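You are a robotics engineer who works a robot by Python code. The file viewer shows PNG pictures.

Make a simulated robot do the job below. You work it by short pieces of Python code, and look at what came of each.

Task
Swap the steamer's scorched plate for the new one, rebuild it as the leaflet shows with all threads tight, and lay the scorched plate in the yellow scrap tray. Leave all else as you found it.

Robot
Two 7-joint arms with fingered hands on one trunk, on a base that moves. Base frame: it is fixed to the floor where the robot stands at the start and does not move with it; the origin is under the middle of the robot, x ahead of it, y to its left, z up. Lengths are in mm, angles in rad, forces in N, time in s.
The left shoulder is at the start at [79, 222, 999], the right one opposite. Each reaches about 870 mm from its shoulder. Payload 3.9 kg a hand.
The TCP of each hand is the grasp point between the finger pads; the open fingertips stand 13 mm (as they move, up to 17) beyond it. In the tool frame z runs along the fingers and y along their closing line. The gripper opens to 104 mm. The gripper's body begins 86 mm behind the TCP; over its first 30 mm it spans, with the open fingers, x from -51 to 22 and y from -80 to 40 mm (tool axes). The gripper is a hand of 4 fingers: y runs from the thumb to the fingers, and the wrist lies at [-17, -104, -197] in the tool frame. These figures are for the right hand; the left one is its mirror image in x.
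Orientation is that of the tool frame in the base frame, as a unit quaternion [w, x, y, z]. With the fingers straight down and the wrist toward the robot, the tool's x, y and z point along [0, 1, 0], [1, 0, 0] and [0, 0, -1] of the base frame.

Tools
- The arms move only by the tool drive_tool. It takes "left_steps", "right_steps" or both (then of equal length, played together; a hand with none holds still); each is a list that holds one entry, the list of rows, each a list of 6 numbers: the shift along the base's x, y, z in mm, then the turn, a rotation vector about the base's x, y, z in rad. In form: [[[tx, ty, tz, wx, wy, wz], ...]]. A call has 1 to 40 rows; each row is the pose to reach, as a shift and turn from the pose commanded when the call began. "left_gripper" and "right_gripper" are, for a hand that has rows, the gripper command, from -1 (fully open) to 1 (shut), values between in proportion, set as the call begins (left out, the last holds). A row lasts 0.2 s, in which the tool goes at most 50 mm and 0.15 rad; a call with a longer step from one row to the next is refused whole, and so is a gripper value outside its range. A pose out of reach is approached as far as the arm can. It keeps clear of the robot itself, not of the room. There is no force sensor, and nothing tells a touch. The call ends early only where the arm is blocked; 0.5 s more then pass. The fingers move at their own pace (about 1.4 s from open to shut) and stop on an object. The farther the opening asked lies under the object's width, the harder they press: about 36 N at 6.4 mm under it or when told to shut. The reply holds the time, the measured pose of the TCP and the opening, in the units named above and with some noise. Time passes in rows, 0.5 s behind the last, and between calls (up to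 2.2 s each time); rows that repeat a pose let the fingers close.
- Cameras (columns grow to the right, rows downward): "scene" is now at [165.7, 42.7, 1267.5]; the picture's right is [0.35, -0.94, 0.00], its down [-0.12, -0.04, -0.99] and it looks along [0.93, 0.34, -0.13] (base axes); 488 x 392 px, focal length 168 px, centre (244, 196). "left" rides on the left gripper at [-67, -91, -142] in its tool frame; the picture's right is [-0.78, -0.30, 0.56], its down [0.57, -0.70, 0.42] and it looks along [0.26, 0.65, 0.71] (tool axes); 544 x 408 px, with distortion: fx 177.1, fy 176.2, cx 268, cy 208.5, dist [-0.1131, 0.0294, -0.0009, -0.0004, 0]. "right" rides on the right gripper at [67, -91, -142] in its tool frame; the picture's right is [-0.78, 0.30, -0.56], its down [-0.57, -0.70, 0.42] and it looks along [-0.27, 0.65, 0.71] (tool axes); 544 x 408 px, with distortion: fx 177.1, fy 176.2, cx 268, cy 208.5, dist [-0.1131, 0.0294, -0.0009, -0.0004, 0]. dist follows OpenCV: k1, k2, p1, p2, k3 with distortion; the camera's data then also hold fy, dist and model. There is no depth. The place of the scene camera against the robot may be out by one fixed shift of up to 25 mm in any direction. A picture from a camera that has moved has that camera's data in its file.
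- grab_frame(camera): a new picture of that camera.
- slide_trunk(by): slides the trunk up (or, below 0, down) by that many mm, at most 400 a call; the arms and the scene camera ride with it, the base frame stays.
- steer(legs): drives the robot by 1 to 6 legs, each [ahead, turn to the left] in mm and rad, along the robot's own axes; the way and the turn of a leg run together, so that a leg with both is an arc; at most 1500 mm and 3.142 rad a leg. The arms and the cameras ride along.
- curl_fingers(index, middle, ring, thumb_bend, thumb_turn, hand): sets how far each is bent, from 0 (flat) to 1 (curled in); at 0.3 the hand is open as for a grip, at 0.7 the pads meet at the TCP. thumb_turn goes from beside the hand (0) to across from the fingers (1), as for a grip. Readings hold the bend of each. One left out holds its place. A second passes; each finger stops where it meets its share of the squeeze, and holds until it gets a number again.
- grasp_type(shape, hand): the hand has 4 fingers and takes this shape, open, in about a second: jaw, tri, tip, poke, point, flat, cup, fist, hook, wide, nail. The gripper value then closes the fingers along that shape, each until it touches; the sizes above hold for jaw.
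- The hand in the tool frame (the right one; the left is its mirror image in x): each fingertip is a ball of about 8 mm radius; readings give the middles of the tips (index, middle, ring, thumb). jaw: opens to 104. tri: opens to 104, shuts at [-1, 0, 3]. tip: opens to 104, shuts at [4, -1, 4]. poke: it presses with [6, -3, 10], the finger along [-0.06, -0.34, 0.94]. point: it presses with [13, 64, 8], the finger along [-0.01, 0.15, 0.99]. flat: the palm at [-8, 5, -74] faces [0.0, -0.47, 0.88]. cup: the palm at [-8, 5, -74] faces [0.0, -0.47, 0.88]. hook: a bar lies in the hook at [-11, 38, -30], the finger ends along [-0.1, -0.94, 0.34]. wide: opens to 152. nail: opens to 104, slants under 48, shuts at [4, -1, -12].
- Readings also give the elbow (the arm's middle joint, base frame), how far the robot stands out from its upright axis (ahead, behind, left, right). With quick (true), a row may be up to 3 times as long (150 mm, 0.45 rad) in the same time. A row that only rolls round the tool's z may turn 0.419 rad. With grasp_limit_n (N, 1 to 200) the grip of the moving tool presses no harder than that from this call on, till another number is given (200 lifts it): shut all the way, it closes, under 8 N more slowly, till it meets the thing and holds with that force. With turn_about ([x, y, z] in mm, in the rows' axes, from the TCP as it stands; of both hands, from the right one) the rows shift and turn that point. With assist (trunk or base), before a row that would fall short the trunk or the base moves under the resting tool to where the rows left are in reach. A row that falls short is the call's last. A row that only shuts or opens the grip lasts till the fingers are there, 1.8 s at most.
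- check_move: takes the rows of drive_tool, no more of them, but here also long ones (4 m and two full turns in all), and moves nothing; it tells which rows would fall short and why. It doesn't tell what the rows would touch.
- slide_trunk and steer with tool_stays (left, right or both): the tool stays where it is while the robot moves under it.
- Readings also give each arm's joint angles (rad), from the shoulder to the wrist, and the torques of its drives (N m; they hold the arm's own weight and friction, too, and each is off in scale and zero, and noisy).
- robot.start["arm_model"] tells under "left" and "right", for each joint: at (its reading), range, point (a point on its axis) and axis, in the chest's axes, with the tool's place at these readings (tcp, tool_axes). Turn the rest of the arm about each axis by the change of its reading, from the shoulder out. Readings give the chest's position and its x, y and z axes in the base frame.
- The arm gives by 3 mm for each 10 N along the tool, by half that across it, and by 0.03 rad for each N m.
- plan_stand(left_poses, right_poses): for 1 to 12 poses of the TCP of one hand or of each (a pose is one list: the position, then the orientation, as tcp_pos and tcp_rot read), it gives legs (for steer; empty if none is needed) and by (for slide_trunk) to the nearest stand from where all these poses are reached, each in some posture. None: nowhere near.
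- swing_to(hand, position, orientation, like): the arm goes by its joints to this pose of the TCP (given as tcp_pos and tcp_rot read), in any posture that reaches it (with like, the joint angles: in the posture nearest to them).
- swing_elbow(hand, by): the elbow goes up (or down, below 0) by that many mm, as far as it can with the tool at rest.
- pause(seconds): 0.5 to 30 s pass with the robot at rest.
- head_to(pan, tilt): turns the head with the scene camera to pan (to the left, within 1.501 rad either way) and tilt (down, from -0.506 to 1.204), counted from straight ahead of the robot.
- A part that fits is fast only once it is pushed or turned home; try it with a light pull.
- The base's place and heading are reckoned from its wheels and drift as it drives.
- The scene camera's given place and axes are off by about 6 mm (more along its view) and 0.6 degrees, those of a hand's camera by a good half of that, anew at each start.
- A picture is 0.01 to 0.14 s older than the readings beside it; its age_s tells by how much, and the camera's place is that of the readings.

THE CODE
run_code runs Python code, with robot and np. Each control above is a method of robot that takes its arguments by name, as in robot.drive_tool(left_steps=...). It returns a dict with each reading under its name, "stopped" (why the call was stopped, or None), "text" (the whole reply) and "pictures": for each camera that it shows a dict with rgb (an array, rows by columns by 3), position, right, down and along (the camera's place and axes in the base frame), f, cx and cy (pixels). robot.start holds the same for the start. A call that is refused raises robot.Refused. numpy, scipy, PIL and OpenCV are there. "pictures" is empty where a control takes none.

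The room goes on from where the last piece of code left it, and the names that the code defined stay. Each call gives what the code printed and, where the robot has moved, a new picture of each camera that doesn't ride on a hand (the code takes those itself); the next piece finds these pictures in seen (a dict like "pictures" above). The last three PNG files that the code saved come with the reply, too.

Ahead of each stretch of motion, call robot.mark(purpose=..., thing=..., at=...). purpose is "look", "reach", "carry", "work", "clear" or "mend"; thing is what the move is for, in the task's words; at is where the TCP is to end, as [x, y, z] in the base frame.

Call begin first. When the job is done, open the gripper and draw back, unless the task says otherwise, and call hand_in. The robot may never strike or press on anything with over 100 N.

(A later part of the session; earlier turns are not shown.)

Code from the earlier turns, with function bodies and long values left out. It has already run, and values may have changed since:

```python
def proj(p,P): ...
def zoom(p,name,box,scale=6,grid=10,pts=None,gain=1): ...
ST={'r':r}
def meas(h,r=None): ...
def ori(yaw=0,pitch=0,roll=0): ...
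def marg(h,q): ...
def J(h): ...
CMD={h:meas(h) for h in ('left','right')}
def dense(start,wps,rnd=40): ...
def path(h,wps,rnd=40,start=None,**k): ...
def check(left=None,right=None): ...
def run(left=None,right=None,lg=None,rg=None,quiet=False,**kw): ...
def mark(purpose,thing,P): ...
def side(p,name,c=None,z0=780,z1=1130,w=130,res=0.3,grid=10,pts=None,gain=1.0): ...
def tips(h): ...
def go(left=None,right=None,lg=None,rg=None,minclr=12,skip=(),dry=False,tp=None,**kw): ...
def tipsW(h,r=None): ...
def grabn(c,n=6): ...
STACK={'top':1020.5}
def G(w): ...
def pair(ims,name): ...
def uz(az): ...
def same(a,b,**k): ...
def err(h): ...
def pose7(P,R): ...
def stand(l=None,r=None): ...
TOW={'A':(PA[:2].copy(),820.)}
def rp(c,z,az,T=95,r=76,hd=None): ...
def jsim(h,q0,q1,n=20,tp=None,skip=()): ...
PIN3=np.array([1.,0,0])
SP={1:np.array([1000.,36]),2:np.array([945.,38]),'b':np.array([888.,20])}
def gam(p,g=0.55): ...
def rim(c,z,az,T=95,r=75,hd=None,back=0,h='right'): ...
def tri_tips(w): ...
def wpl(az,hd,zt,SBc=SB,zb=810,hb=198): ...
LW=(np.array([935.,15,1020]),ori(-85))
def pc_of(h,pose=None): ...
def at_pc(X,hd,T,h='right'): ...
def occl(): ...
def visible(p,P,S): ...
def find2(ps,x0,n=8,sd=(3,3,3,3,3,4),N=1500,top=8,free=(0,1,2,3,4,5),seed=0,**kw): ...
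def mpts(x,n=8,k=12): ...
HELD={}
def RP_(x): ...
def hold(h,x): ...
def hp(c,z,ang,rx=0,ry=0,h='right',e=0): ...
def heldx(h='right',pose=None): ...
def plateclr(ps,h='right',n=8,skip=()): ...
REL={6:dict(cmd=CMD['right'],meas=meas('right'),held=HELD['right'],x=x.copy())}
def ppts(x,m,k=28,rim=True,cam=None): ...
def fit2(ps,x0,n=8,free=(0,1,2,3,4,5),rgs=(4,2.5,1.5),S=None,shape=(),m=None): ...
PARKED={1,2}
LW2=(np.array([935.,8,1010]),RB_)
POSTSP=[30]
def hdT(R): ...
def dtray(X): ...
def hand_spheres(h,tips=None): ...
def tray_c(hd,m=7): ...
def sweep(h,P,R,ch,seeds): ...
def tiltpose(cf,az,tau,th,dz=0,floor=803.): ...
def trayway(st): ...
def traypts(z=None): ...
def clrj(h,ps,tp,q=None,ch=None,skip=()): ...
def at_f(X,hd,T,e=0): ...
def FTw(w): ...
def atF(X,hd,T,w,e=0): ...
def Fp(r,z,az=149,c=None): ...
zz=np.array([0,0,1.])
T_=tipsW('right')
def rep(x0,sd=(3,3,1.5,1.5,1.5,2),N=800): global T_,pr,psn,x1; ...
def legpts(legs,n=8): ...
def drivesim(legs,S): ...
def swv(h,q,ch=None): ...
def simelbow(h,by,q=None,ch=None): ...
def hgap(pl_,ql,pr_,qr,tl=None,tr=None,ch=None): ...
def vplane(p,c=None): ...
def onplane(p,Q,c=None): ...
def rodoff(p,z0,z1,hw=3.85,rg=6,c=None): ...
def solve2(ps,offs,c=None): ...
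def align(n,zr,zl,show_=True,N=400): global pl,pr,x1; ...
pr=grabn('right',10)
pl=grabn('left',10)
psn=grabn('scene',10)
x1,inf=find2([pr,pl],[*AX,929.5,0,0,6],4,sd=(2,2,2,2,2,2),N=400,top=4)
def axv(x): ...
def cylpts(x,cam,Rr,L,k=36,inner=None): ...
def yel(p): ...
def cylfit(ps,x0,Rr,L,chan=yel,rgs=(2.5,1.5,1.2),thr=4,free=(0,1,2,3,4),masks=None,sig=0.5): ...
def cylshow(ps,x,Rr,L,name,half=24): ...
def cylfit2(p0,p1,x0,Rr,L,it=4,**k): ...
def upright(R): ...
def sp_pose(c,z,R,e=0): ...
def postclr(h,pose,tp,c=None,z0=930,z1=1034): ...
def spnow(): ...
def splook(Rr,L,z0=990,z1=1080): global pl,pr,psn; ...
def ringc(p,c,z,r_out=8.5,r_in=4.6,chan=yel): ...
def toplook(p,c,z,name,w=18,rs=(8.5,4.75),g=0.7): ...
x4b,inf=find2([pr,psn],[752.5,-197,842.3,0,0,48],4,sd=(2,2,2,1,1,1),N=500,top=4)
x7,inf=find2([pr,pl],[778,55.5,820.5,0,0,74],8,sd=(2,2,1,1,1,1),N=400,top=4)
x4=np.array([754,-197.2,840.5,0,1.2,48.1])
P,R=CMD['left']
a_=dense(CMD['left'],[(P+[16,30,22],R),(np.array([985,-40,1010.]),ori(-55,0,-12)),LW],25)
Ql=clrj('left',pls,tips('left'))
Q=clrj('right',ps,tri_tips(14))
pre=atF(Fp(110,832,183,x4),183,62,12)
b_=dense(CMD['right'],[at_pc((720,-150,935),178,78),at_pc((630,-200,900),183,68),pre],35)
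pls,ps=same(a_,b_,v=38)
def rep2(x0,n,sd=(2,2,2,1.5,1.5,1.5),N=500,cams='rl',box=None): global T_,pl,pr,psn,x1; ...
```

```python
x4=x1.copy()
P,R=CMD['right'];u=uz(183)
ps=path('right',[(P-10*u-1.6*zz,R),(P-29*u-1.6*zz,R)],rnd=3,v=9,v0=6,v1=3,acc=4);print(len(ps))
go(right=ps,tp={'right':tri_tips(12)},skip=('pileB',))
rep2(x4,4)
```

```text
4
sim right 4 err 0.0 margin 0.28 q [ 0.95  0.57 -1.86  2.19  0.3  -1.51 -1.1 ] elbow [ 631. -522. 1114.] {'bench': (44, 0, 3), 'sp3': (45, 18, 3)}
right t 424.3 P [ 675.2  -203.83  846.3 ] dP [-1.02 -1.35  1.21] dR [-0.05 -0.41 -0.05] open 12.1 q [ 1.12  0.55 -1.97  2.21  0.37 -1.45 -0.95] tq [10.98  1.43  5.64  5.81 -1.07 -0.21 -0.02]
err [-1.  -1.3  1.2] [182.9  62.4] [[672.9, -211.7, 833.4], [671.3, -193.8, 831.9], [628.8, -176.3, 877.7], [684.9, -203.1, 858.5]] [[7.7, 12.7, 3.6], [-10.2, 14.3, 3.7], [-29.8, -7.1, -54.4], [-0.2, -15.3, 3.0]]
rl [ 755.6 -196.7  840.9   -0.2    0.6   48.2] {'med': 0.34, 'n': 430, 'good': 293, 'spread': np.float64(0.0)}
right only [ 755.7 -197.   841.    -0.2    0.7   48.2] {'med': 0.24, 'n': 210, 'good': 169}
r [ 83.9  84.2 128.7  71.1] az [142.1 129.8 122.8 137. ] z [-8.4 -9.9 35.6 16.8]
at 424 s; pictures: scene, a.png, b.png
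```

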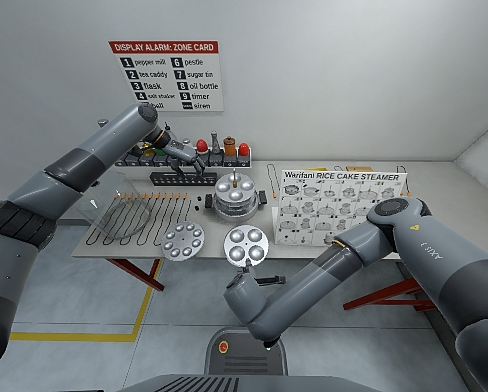

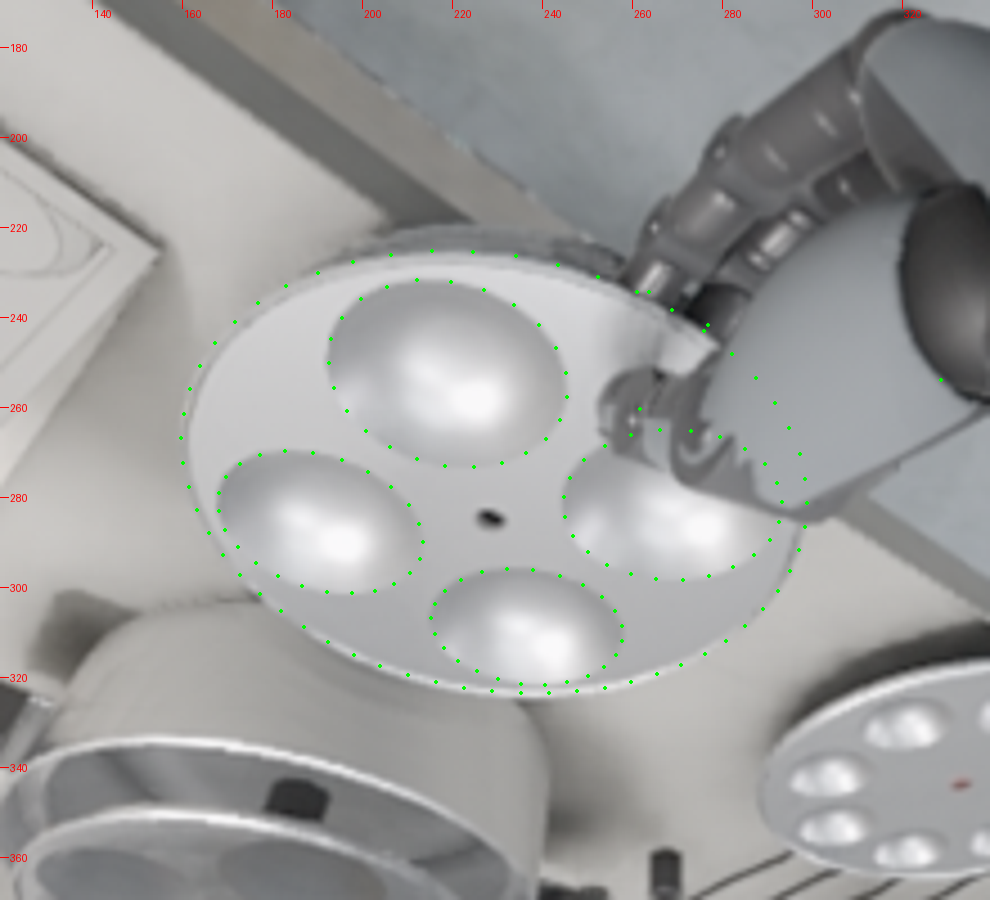

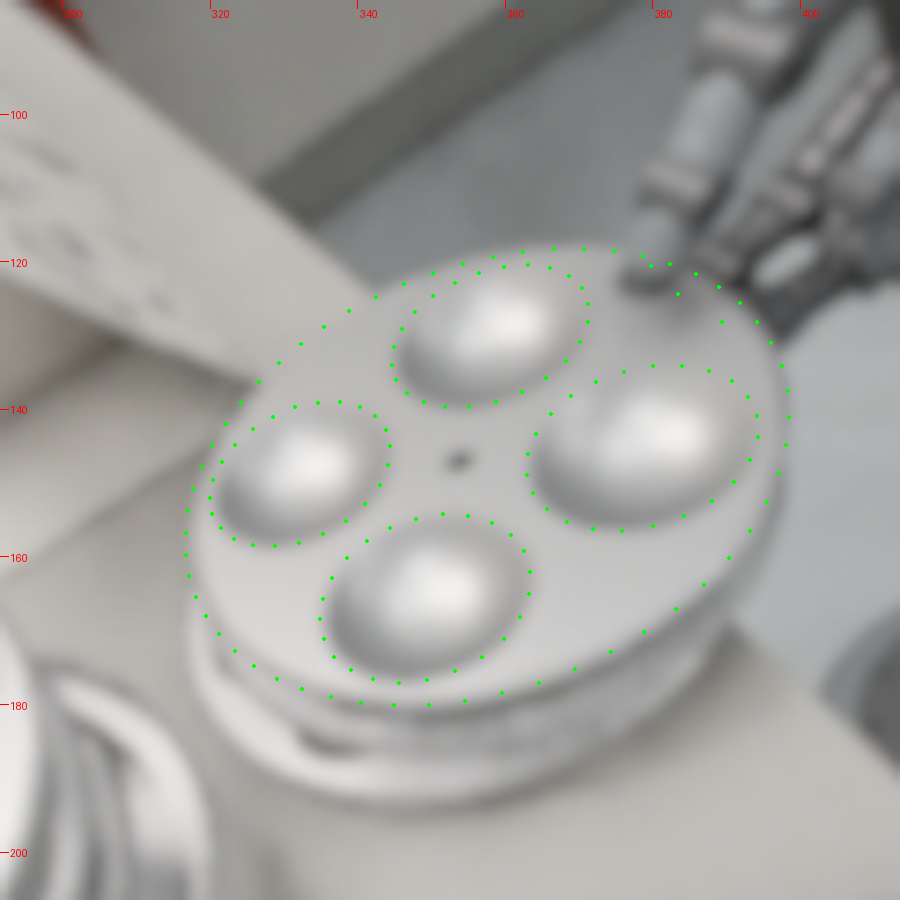

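```python
P,R=CMD['right']
run(right=[(P-2*u-0.3*zz,R),(P-4*u-0.6*zz,R)],quiet=True)
run(right=[CMD['right']]*2,rg=1,grasp_limit_n=6);print(ST['r']['right_fingertips'],tipsW('right').round(1).tolist())
X=pc_of('right')
mark('carry','plate 4 of the steamer',at_pc(X+22*zz,183,87)[0])
ps=path('right',[at_pc(X+3*zz,183,71),at_pc(X+9*zz+0.5*u,183,85)],rnd=3,v=8,w=0.09,v0=4,v1=5);print(len(ps))
go(right=ps,tp={'right':tri_tips(3)},skip=('pileB',))
rep2(x4+[0,0,3,0,4,0],4,sd=(3,2,3,2,3,2),N=900)
```

```text
right t 426.3 P [ 679.27 -202.61  845.2 ] dP [-0.94 -0.35  0.71] dR [-0.1  -0.45  0.04] open 0.0 q [ 1.12  0.54 -1.97  2.19  0.38 -1.44 -0.96] tq [10.66  1.08  5.48  5.74 -1.08 -0.2   0.01]
[[7.7, 4.6, 4.2], [-11.0, 5.7, 3.4], [-29.7, -6.9, -58.6], [-0.4, -10.4, 2.9]] [[681.3, -210.2, 839.2], [679.1, -191.6, 838.5], [629.0, -175.5, 878.4], [686.6, -201.8, 853.1]]
5
sim right 5 err 0.0 margin 0.34 q [ 0.66  0.51 -1.88  2.   -0.32 -1.64 -1.14] elbow [ 569. -524. 1048.] {'bench': (41, 0, 0), 'sp3': (43, 18, 0)}
right t 427.8 P [ 677.84 -201.19  851.6 ] dP [-1.65  1.12 -0.42] dR [ 0.03 -0.05 -0.21] open 0.0 q [ 1.06  0.39 -2.16  2.05 -0.01 -1.69 -0.76] tq [ 9.5   0.27  5.07  5.97 -1.25 -0.72 -0.04]
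err [-1.7  1.1 -0.4] [182.8  85.1] [[682.0, -208.7, 846.7], [680.3, -190.3, 846.7], [613.0, -175.2, 862.1], [681.6, -200.6, 861.7]] [[7.7, 4.6, 4.2], [-10.8, 4.6, 3.4], [-29.1, -5.0, -64.2], [-0.4, -10.4, 2.9]]
rl [ 753.6 -196.1  841.5    0.1    9.4   47.6] {'med': 0.25, 'n': 405, 'good': 307, 'spread': np.float64(0.0)}
right only [ 754.4 -196.   841.2   -0.     9.4   47.5] {'med': 0.24, 'n': 166, 'good': 128}
r [ 72.6  73.4 143.7  74.5] az [142.4 127.8 124.  135.8] z [-6.7 -6.9 -2.8  8.1]
at 428 s; pictures: scene, a.png, b.png
```

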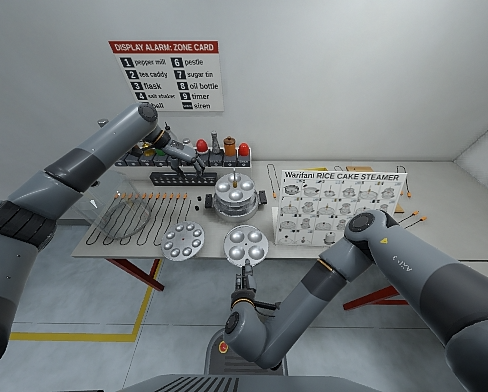

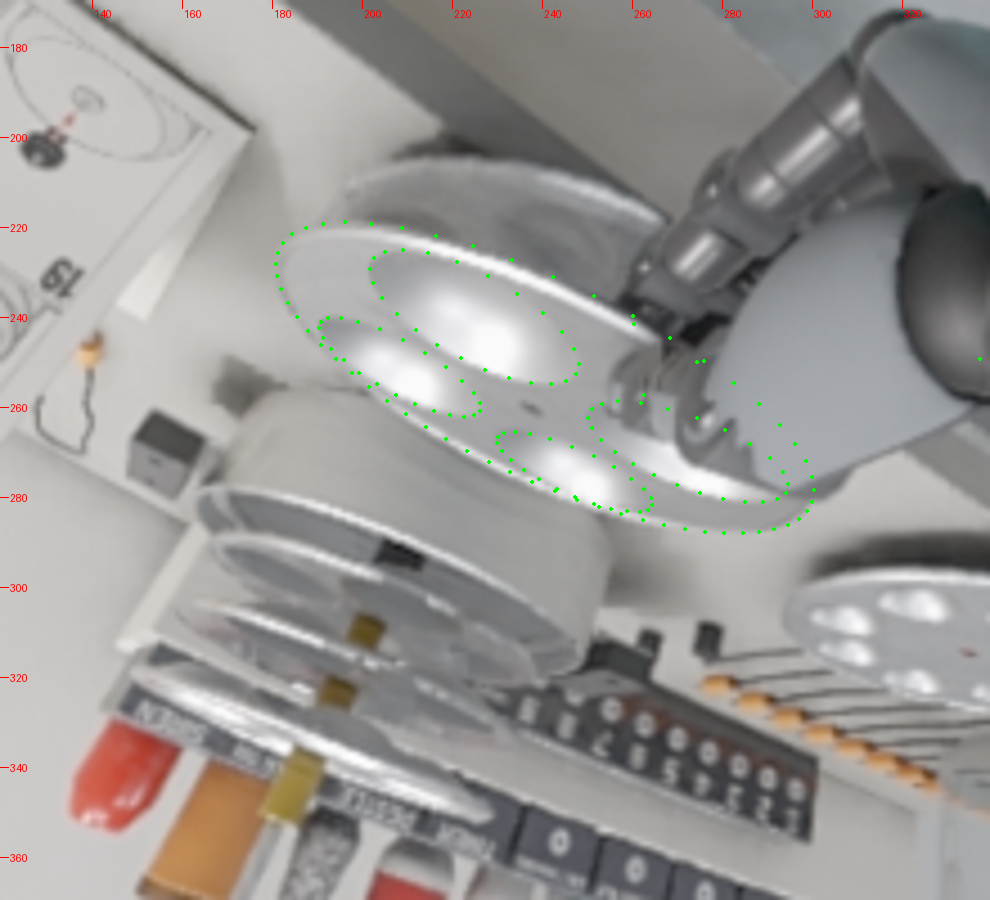

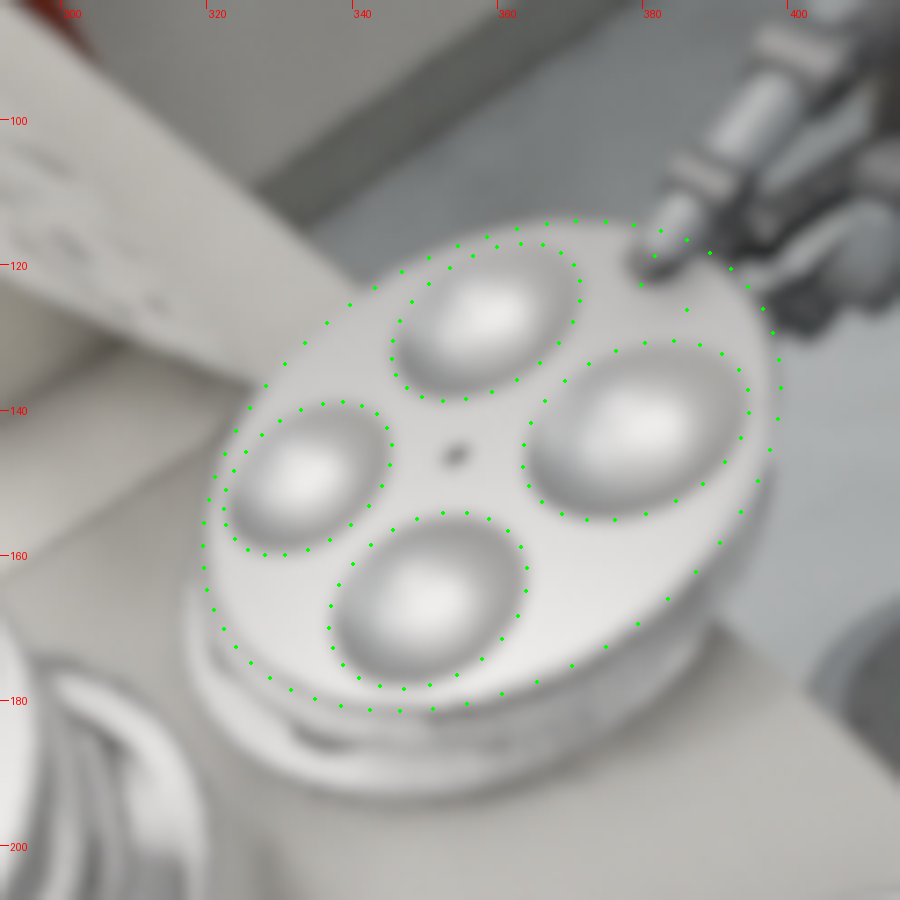

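```python
P,R=CMD['right']
run(right=[(P+1*zz,R),(P+4*zz,R),(P+9*zz,R)],rg=1,grasp_limit_n=36)
rep2(x1+[0,0,16,0,-7,0],4,sd=(3,2,5,3,5,2),N=1500)
hold('right',x1);print(HELD['right'][0].round(1))
AX=np.array([973.8,-145.3])
def carry_post(n,angle,z=1054,dry=False,first=None):
    x=heldx();wps=[hp(x[:2]+[3,1],x[2]+45,x[5])] if first is None else first
    wps+=[hp((785,-180),990,x[5]+(angle-x[5])*.5),hp((880,-160),z+8,angle),hp(AX,z,angle)]
    ps=path('right',wps,rnd=40,v=38)
    Q=clrj('right',ps,tri_tips(3));c=plateclr(ps[2:],n=n);print(len(ps),round(min(marg('right',q) for q in Q),2),hgap(CMD['left'],J('left'),ps[-1],Q[-1]),hdT(ps[-1][1]),check(right=ps)[:30])
    return ps
TOW['B']=(np.array([755,-196.5]),821.)
ps=carry_post(4,50.5)
```

```text
right t 429.2 P [ 680.65 -202.25  859.9 ] dP [ 1.16  0.05 -1.12] dR [-0.02  0.02 -0.25] open 0.0 q [ 1.07  0.4  -2.15  2.08 -0.01 -1.7  -0.78] tq [ 9.36  0.07  5.08  5.91 -1.44 -0.76 -0.01]
err [ 1.2  0.1 -1.1] [182.8  85. ] [[684.5, -209.3, 855.5], [682.5, -191.1, 855.0], [615.6, -175.6, 870.2], [682.8, -201.6, 868.5]] [[7.2, 4.1, 3.9], [-11.1, 4.7, 2.8], [-29.7, -4.7, -64.4], [-0.5, -8.8, 1.4]]
rl [ 755.8 -193.6  852.    -0.3    7.5   49.5] {'med': 0.33, 'n': 401, 'good': 273, 'spread': np.float64(0.1)}
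right only [ 757.4 -193.8  852.1   -0.4    8.2   49.2] {'med': 0.4, 'n': 178, 'good': 112}
r [ 72.8  73.1 142.6  75. ] az [142.9 128.5 123.3 136.7] z [-6.  -6.6 -0.2  6.8]
[-5.   1.3 75.9]
least-motion 0.1 [ 1.4   0.6  -1.7   1.98  0.33 -1.42 -1.19] {'pileB': (26, 2, 0), 'sp3': (50, 6, 0)}
plate {'stack': (35, 0), 'post': (13, 6)}
11 0.15 (102, 3, 13) (183.7362509067668, 92.49390116311483) every row is in reach
right fi
at 429 s; pictures: scene, a.png, b.png
```

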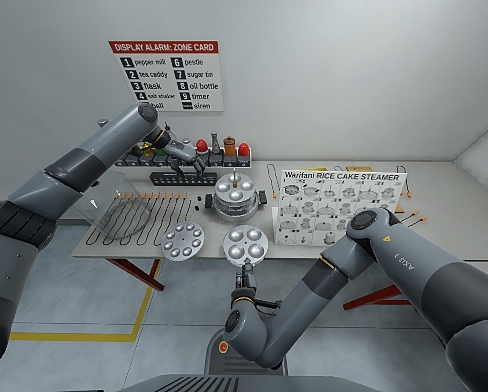

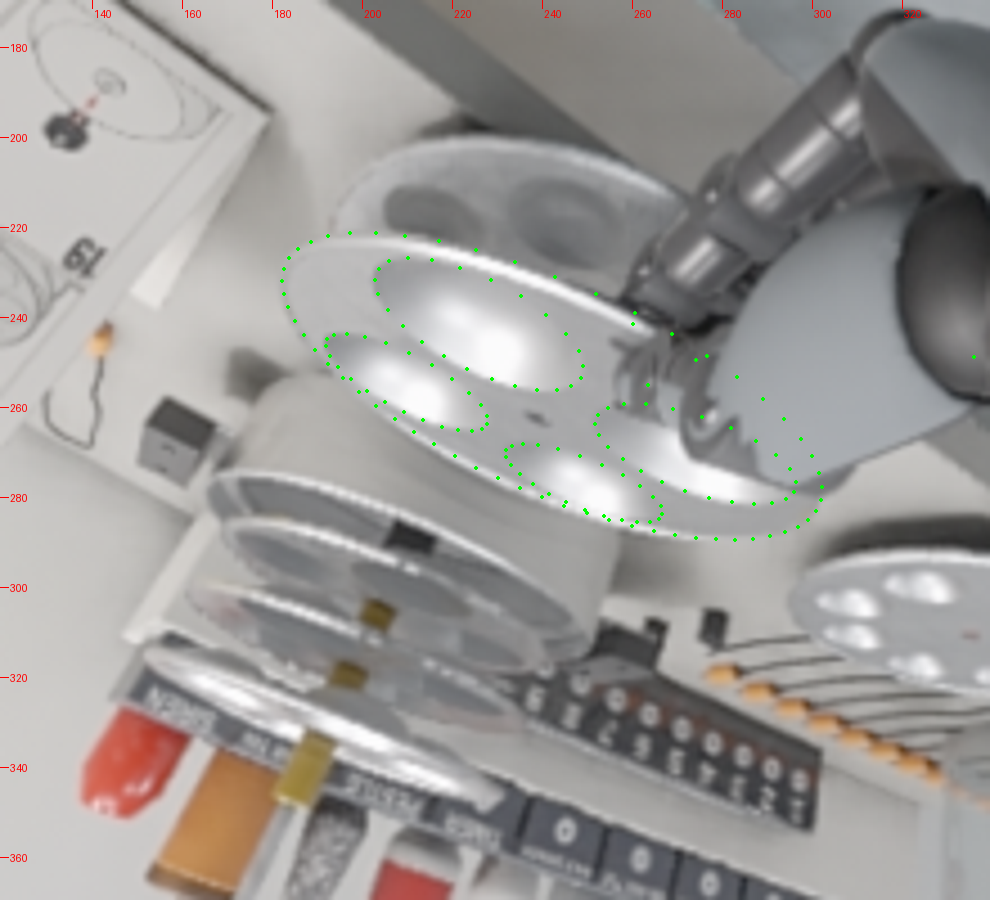

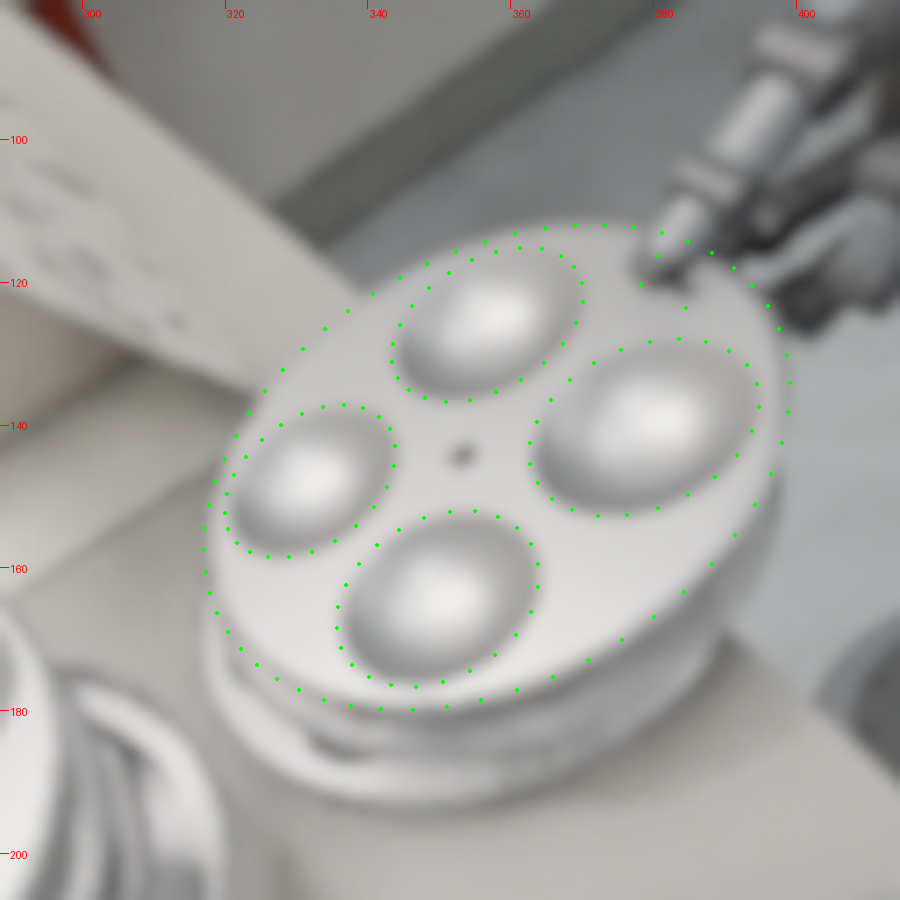

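```python
def carry_post(n,angle,z=1043,first=None):
    x=heldx();wps=[hp(x[:2]+[3,1],x[2]+45,x[5])] if first is None else list(first)
    wps+=[hp((785,-180),995,x[5]+(angle-x[5])*.5),hp((875,-160),1066,angle),hp(AX,1058,angle)+(12,),hp(AX,z,angle)]
    ps=path('right',wps,rnd=40,v=38,v1=5)
    Q=clrj('right',ps,tri_tips(3));c=plateclr(ps[2:],n=n);print(len(ps),round(min(marg('right',q) for q in Q),2),hgap(CMD['left'],J('left'),ps[-1],Q[-1]),hdT(ps[-1][1]),check(right=ps)[:30])
    return ps
ps=carry_post(4,50.5)
mark('carry','plate 4 of the steamer',hp(AX,960.8,50.5)[0])
assert 'every row' in check(right=ps)
run(right=ps)
d=align(4,(962,975),(962,972))
```

```text
least-motion 0.1 [ 1.38  0.58 -1.72  1.96  0.3  -1.41 -1.18] {'pileB': (25, 2, 0), 'sp3': (50, 6, 0)}
plate {'stack': (36, 0), 'post': (8, 9)}
12 0.15 (104, 3, 13) (183.7362509067668, 92.49390116311483) every row is in reach
right fi
right t 432.0 P [ 895.3 -155.7 1039.5] dP [-3.13 -0.46 -1.46] dR [ 0.09 -0.52 -0.28] open 0.0 q [ 1.38  0.58 -1.73  1.96  0.3  -1.42 -1.17] tq [15.3   3.54  8.09  2.66 -1.7  -0.4  -0.02]
plate [ 973.7 -147.5 1043.5   -0.1   -1.    49.4] {'med': 0.29, 'n': 252, 'good': 172, 'spread': np.float64(0.1)}
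right hole 2.43 1043.6 post 0.85 {'med': 0.28, 'n': 163, 'good': 116}
left hole 3.17 1042.3 post 0.75 {'med': 0.34, 'n': 107, 'good': 67}
shift needed [1.56 2.33]
at 432 s; pictures: scene, a.png
```

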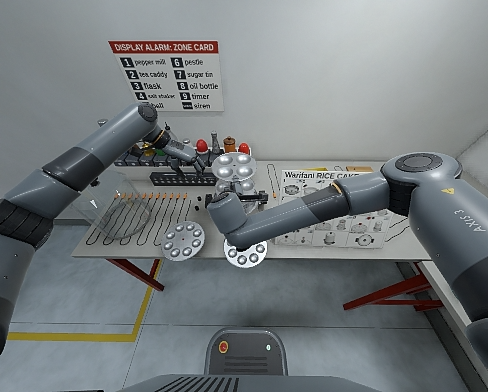

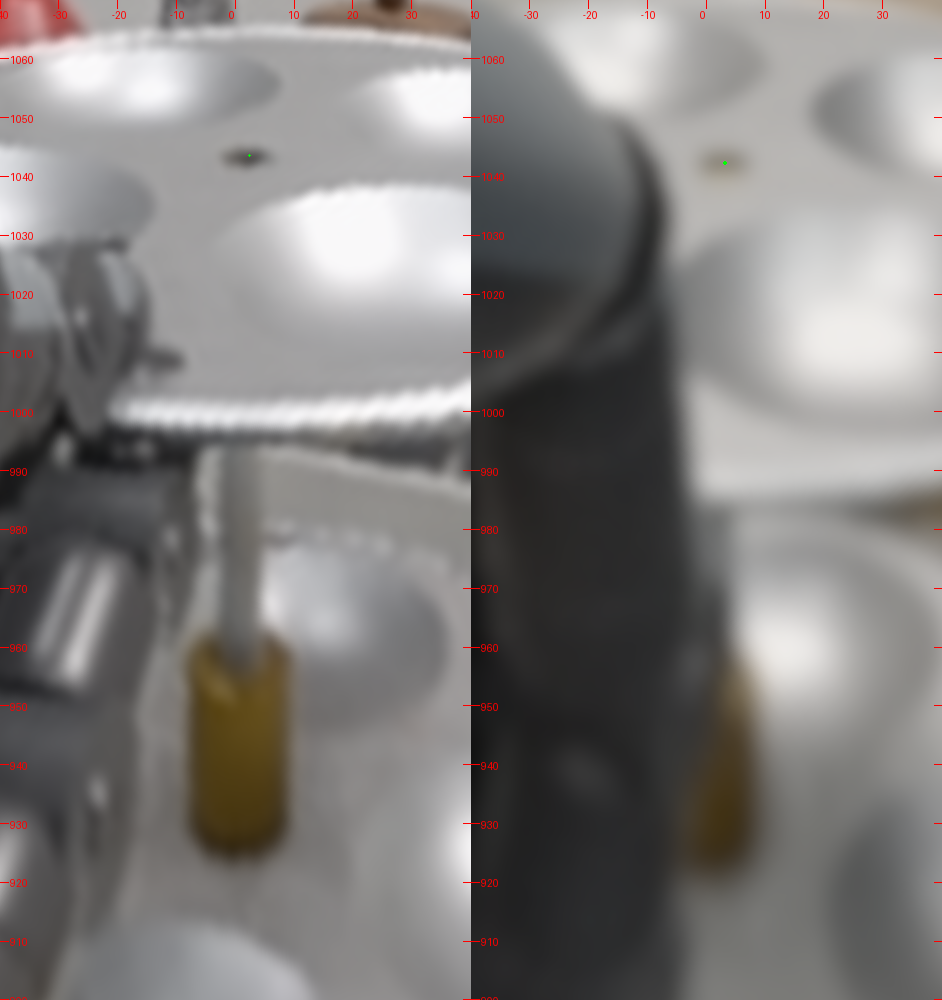

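```python
P,R=CMD['right'];dd=np.array([1.9,2.0,0])
run(right=[(P+dd*.7-3*zz,R),(P+dd-6*zz,R)])
d=align(4,(962,975),(962,970))
```

```text
right t 432.8 P [ 897.89 -151.49 1034.8 ] dP [-2.45  1.74 -0.16] dR [ 0.08 -0.22 -0.24] open 0.0 q [ 1.38  0.57 -1.73  1.94  0.29 -1.41 -1.16] tq [15.22  3.07  8.21  2.39 -1.63 -0.51 -0.01]
plate [ 976.1 -143.8 1039.    -0.2   -1.1   49.6] {'med': 0.39, 'n': 247, 'good': 151, 'spread': np.float64(0.2)}
right hole 0.01 1040.5 post 0.25 {'med': 0.27, 'n': 165, 'good': 119}
left hole -0.53 1036.5 post 0.45 {'med': 0.35, 'n': 98, 'good': 57}
shift needed [-0.81 -0.58]
at 433 s; pictures: scene, a.png
```

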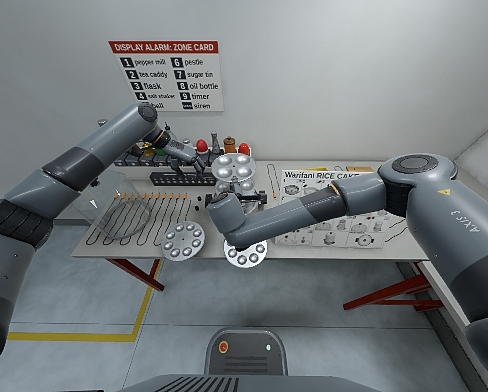

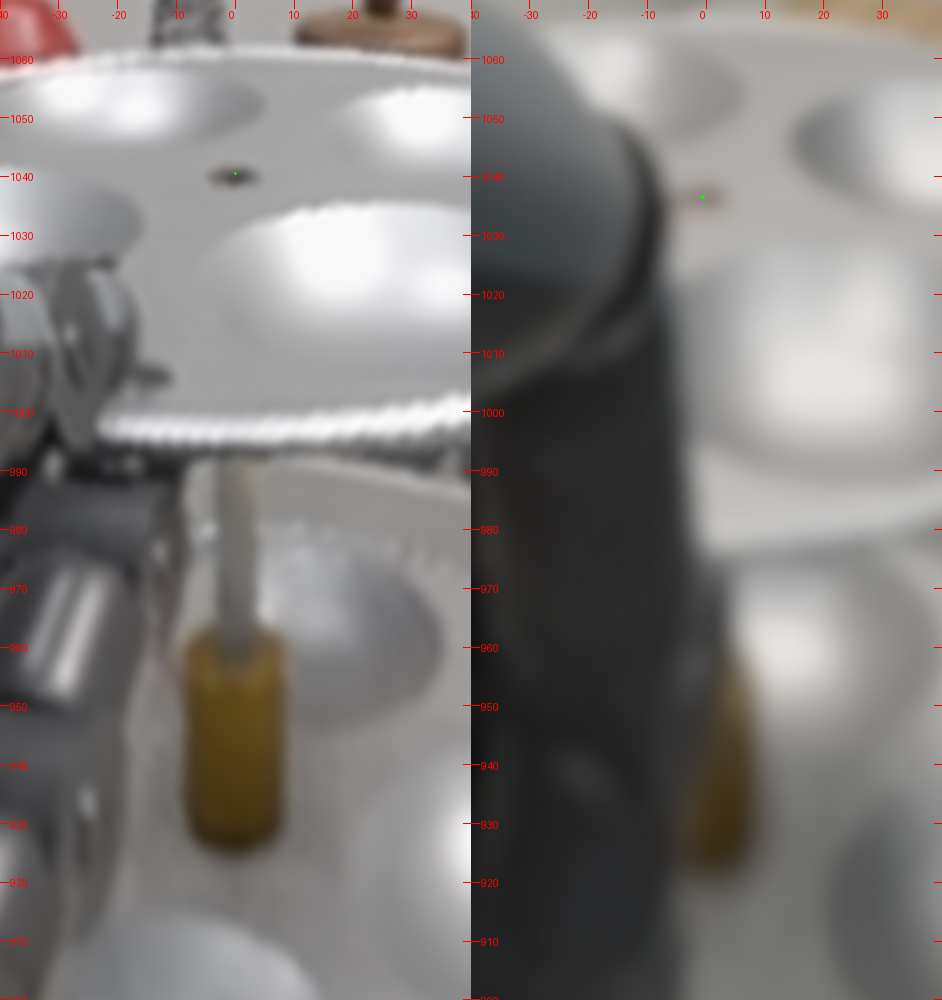

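```python
P,R=CMD['right'];dd=np.array([-0.9,-0.7,0])
run(right=[(P+dd-2*zz,R),(P+dd-5*zz,R),(P+dd-9*zz,R),(P+dd-13*zz,R)])
d=align(4,(962,972),(962,968));print(heldx().round(1))
```

```text
right t 434.1 P [ 899.09 -152.71 1021.3 ] dP [-0.34  1.23 -0.66] dR [ 0.07 -0.34 -0.35] open 0.0 q [ 1.36  0.56 -1.75  1.91  0.27 -1.4  -1.15] tq [15.01  3.03  8.04  1.67 -1.33 -0.35 -0.06]
plate [ 975.3 -144.8 1026.7   -3.3   -2.6   50. ] {'med': 0.52, 'n': 192, 'good': 95, 'spread': np.float64(0.2)}
right hole -0.31 1027.5 post -0.25 {'med': 0.44, 'n': 115, 'good': 65}
left hole 1.19 1029.5 post 0.65 {'med': 0.4, 'n': 80, 'good': 44}
shift needed [0.52 0.15]
[ 974.5 -143.2 1023.8    0.1   -0.3   50.1]
at 434 s; pictures: scene, a.png
```

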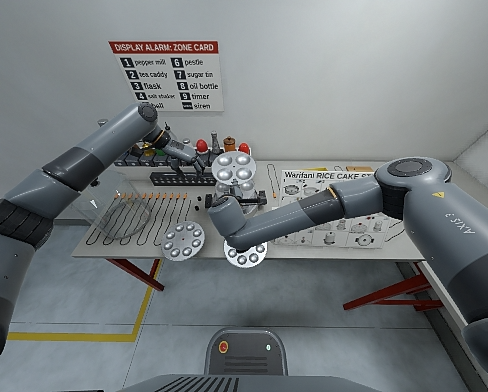

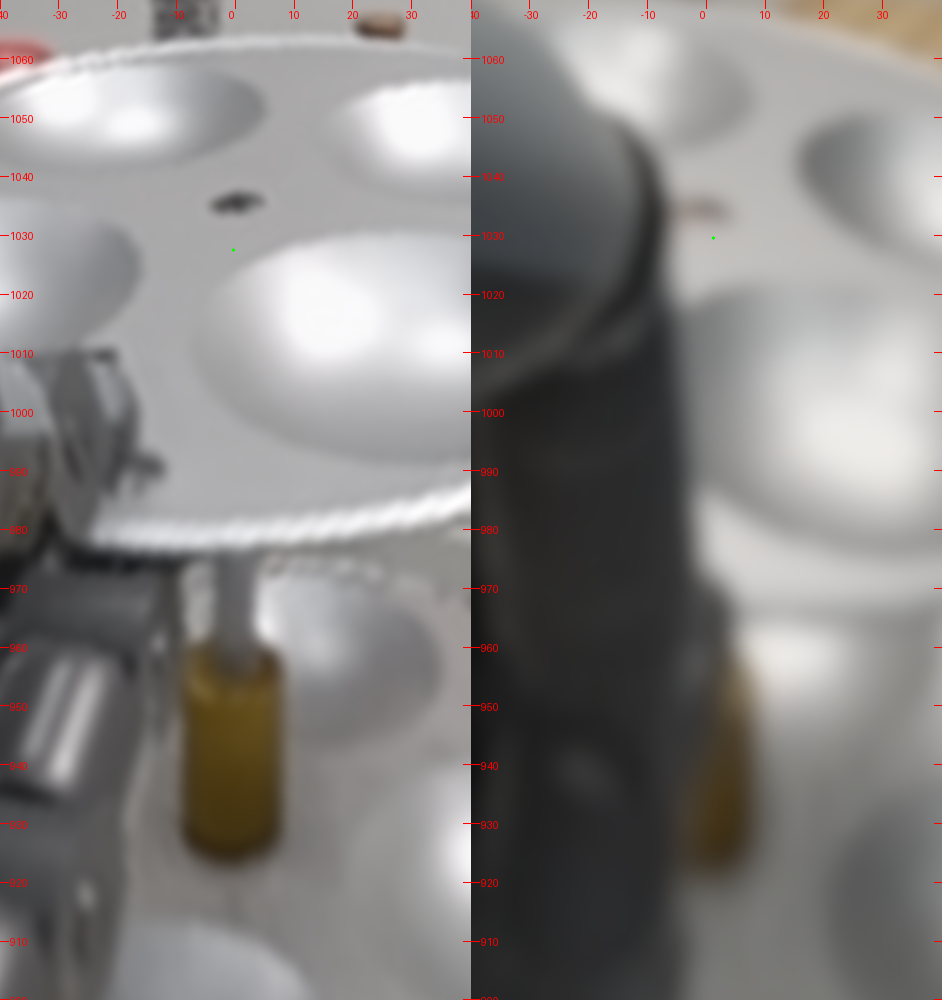

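```python
P,R=CMD['right']
run(right=[(P+[-1.0,0.1,0],R),(P+[-2.2,0.2,0],R)])
pr=grabn('right',10);pl=grabn('left',10)
x1,inf=find2([pr,pl],heldx()+[0,0,7,-2,-5,0],4,sd=(2,2,5,3,4,2),N=1500,top=5);print(x1.round(1),inf)
pair([side(gam(p,0.8),None,c=AX,z0=940,z1=1070,w=40,res=0.14,pts=[x1[:3]]) for p in (pr,pl)],'a.png')
```

```text
right t 434.7 P [ 897.2 -152.5 1021.4] dP [-0.03  1.24 -0.56] dR [ 0.03 -0.16 -0.06] open 0.0 q [ 1.36  0.55 -1.75  1.92  0.27 -1.4  -1.15] tq [15.15  2.98  8.46  2.8  -1.5  -0.54 -0.02]
[ 975.  -145.6 1031.7    1.2   -5.9   49.4] {'med': 0.32, 'n': 253, 'good': 175, 'spread': np.float64(0.4)}
at 435 s; pictures: scene, a.png
```

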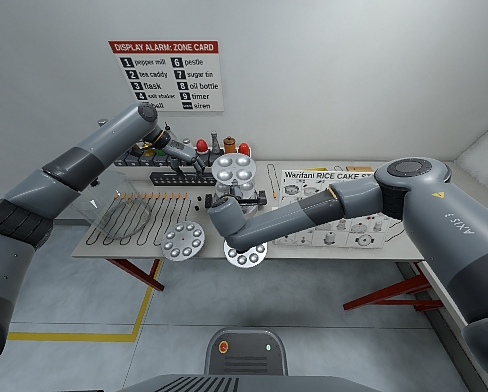

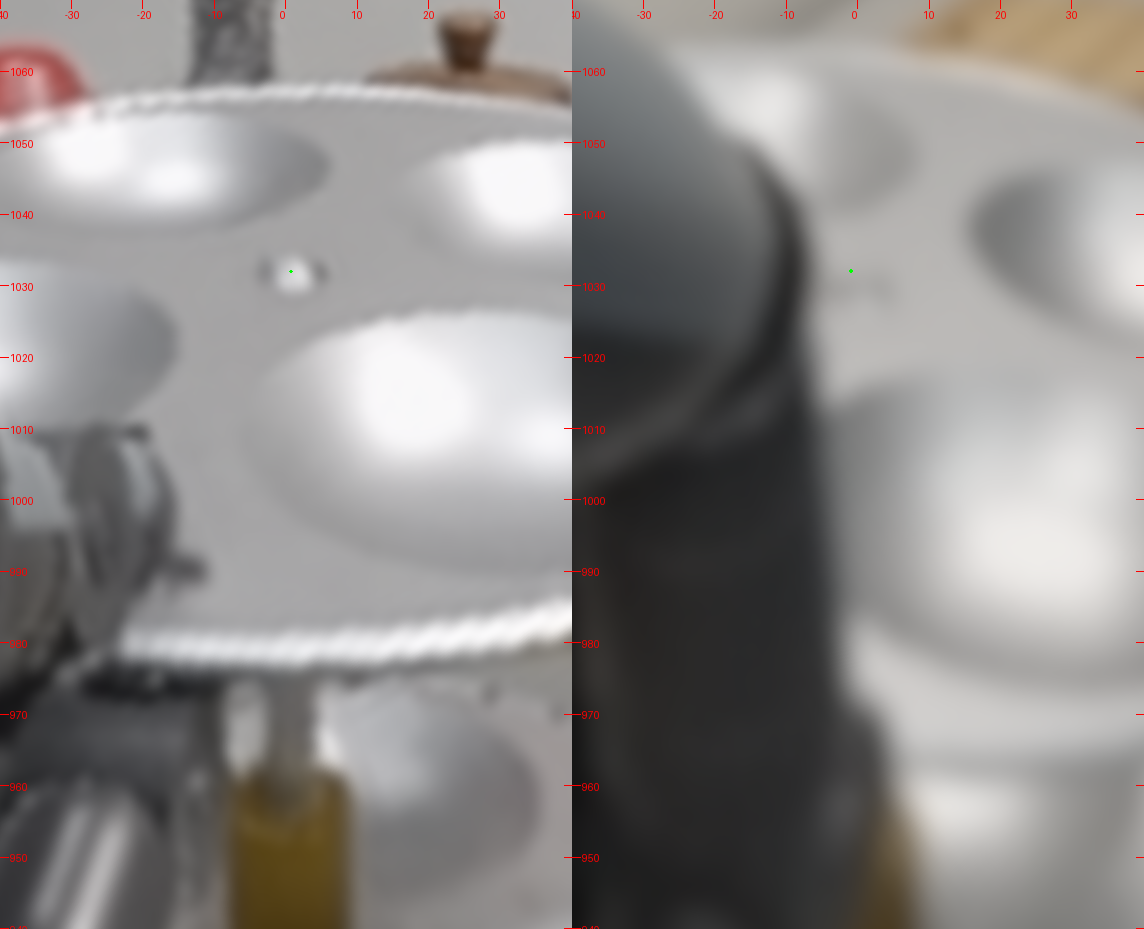

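```python
hold('right',x1);e=err('right');print(e)
c_=x1[:2]+[-0.5,0]
ps=path('right',[hp(c_,1012,50,0,-1,e=e),hp(c_,962.0,50.3,e=e)],rnd=8,v=14,v0=4,v1=3,acc=5);print(len(ps))
STACK['top']=930
Q=clrj('right',ps,tri_tips(3));assert 'every row' in check(right=ps)
run(right=ps)
rep2(heldx(),4,sd=(2,2,4,3,4,2),N=1200);print(heldx().round(1))
```

```text
[-0.03  1.24 -0.56]
6
least-motion 0.0 [ 1.3   0.52 -1.79  1.83  0.3  -1.31 -1.17] {'stack': (6, 7, 5), 'post': (59, 6, 4)}
right t 436.3 P [ 896.78 -153.19  959.9 ] dP [ 0.56  1.95 -0.57] dR [-0.14 -0.12 -0.29] open 0.0 q [ 1.29  0.51 -1.78  1.82  0.29 -1.31 -1.17] tq [15.2   2.27  8.1   2.55 -1.48 -0.36 -0.05]
err [ 0.6  2.  -0.6] [184.3  86.8] [[900.4, -160.2, 954.7], [898.4, -142.5, 953.7], [830.7, -128.3, 967.7], [898.9, -152.8, 967.2]] [[7.2, 5.1, 3.4], [-10.6, 5.9, 2.8], [-29.7, -4.7, -64.4], [-0.1, -7.4, 1.7]]
rl [ 974.  -145.4  959.6    0.7    1.3   50.3] {'med': 0.28, 'n': 289, 'good': 214, 'spread': np.float64(0.1)}
right only [ 975.5 -145.2  959.1    0.7    1.4   50.4] {'med': 0.27, 'n': 179, 'good': 133}
r [ 75.   75.5 144.5  75.7] az [141.2 127.6 122.9 135.3] z [-6.3 -7.6  4.8  6.1]
[ 975.1 -145.3  962.1   -0.1   -0.1   50. ]
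at 436 s; pictures: scene, a.png, b.png
```

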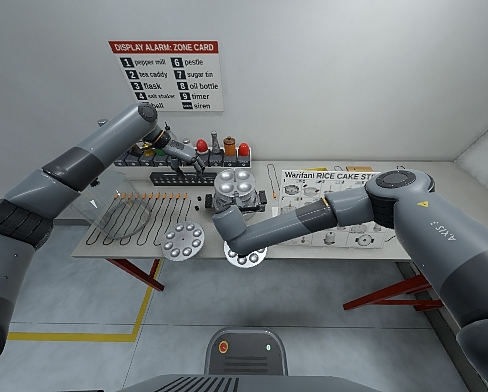

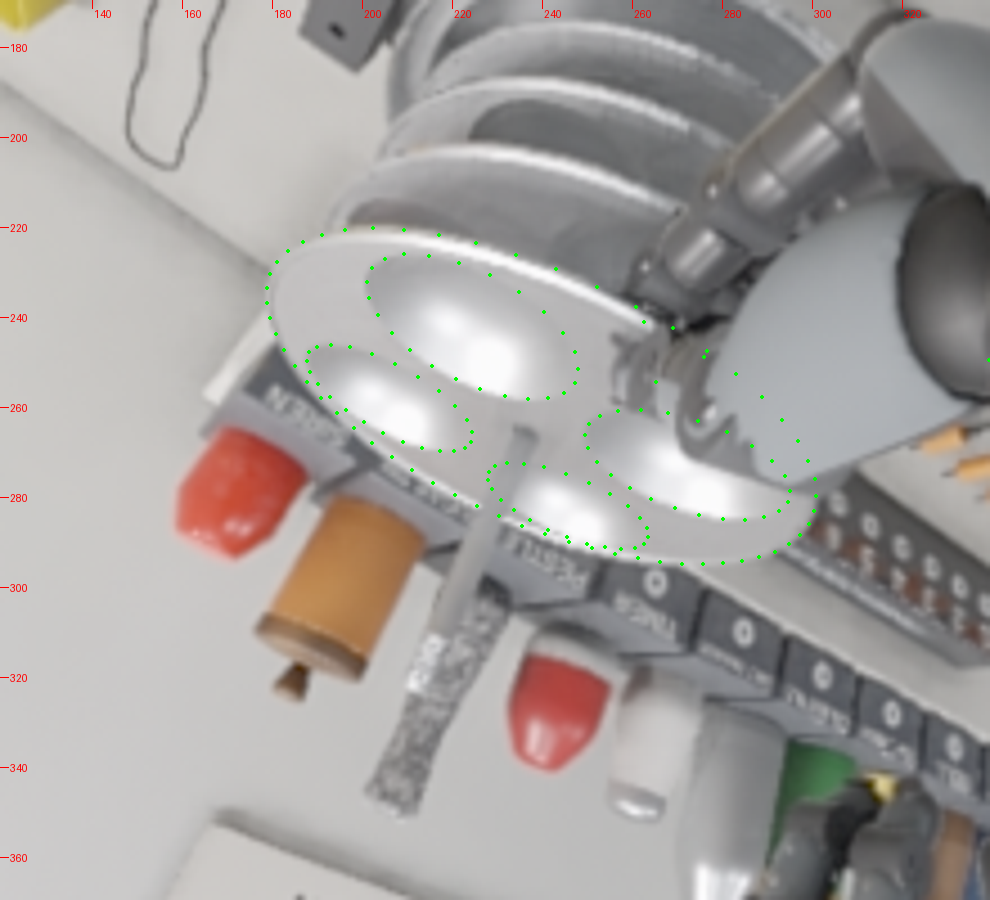

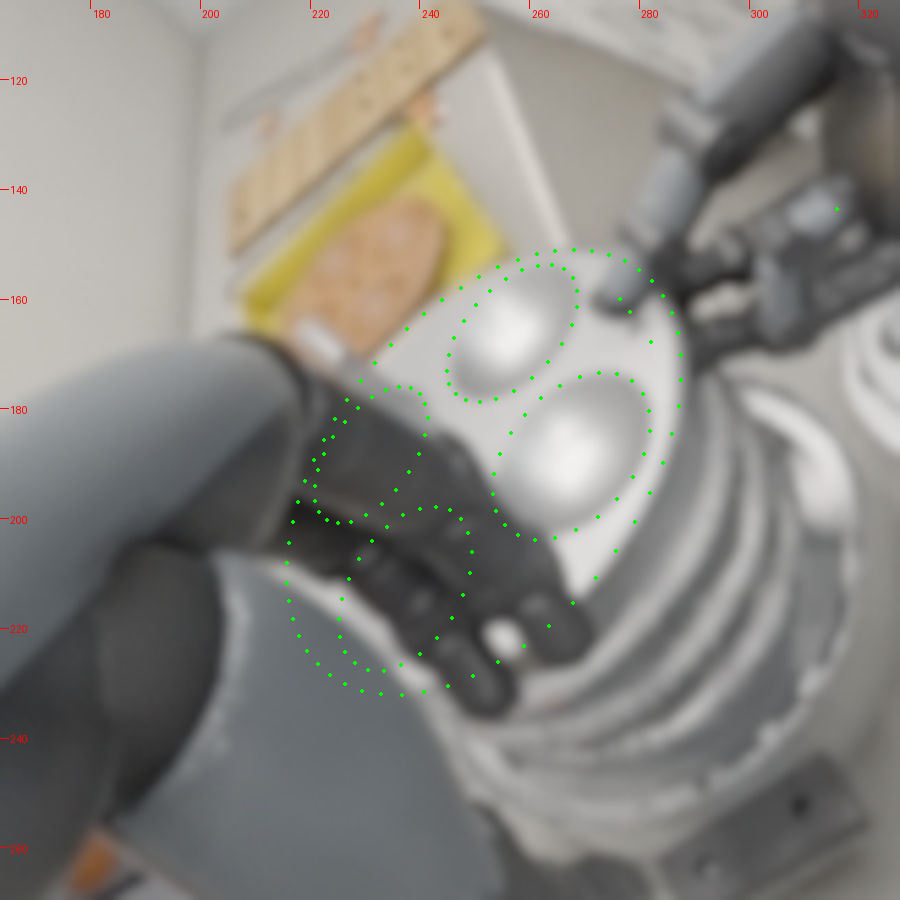

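```python
x5,inf=find2([pr,pl],[755,-196,820,0,0,-12],8,sd=(3,3,2,2,2,3),N=1200,top=5);print(x5.round(1),inf)
zoom(gam(pr),'a.png',(150,0,400,200),4,20,pts=mpts(x5,8))
zoom(gam(pl),'b.png',(300,100,420,220),8,20,pts=mpts(x5,8))
print(REL.keys() if isinstance(REL,dict) else len(REL),PIN3,SP,PARKED)
```

```text
[ 758.9 -193.2  819.1   -0.5    0.   -11.7] {'med': 0.27, 'n': 375, 'good': 285, 'spread': np.float64(0.1)}
dict_keys([6, 5, 4]) [1. 0. 0.] {1: array([1000.,   36.]), 2: array([943.5,  35.5]), 'b': array([888.,  20.])} {1, 2}
at 436 s; pictures: a.png, b.png
```

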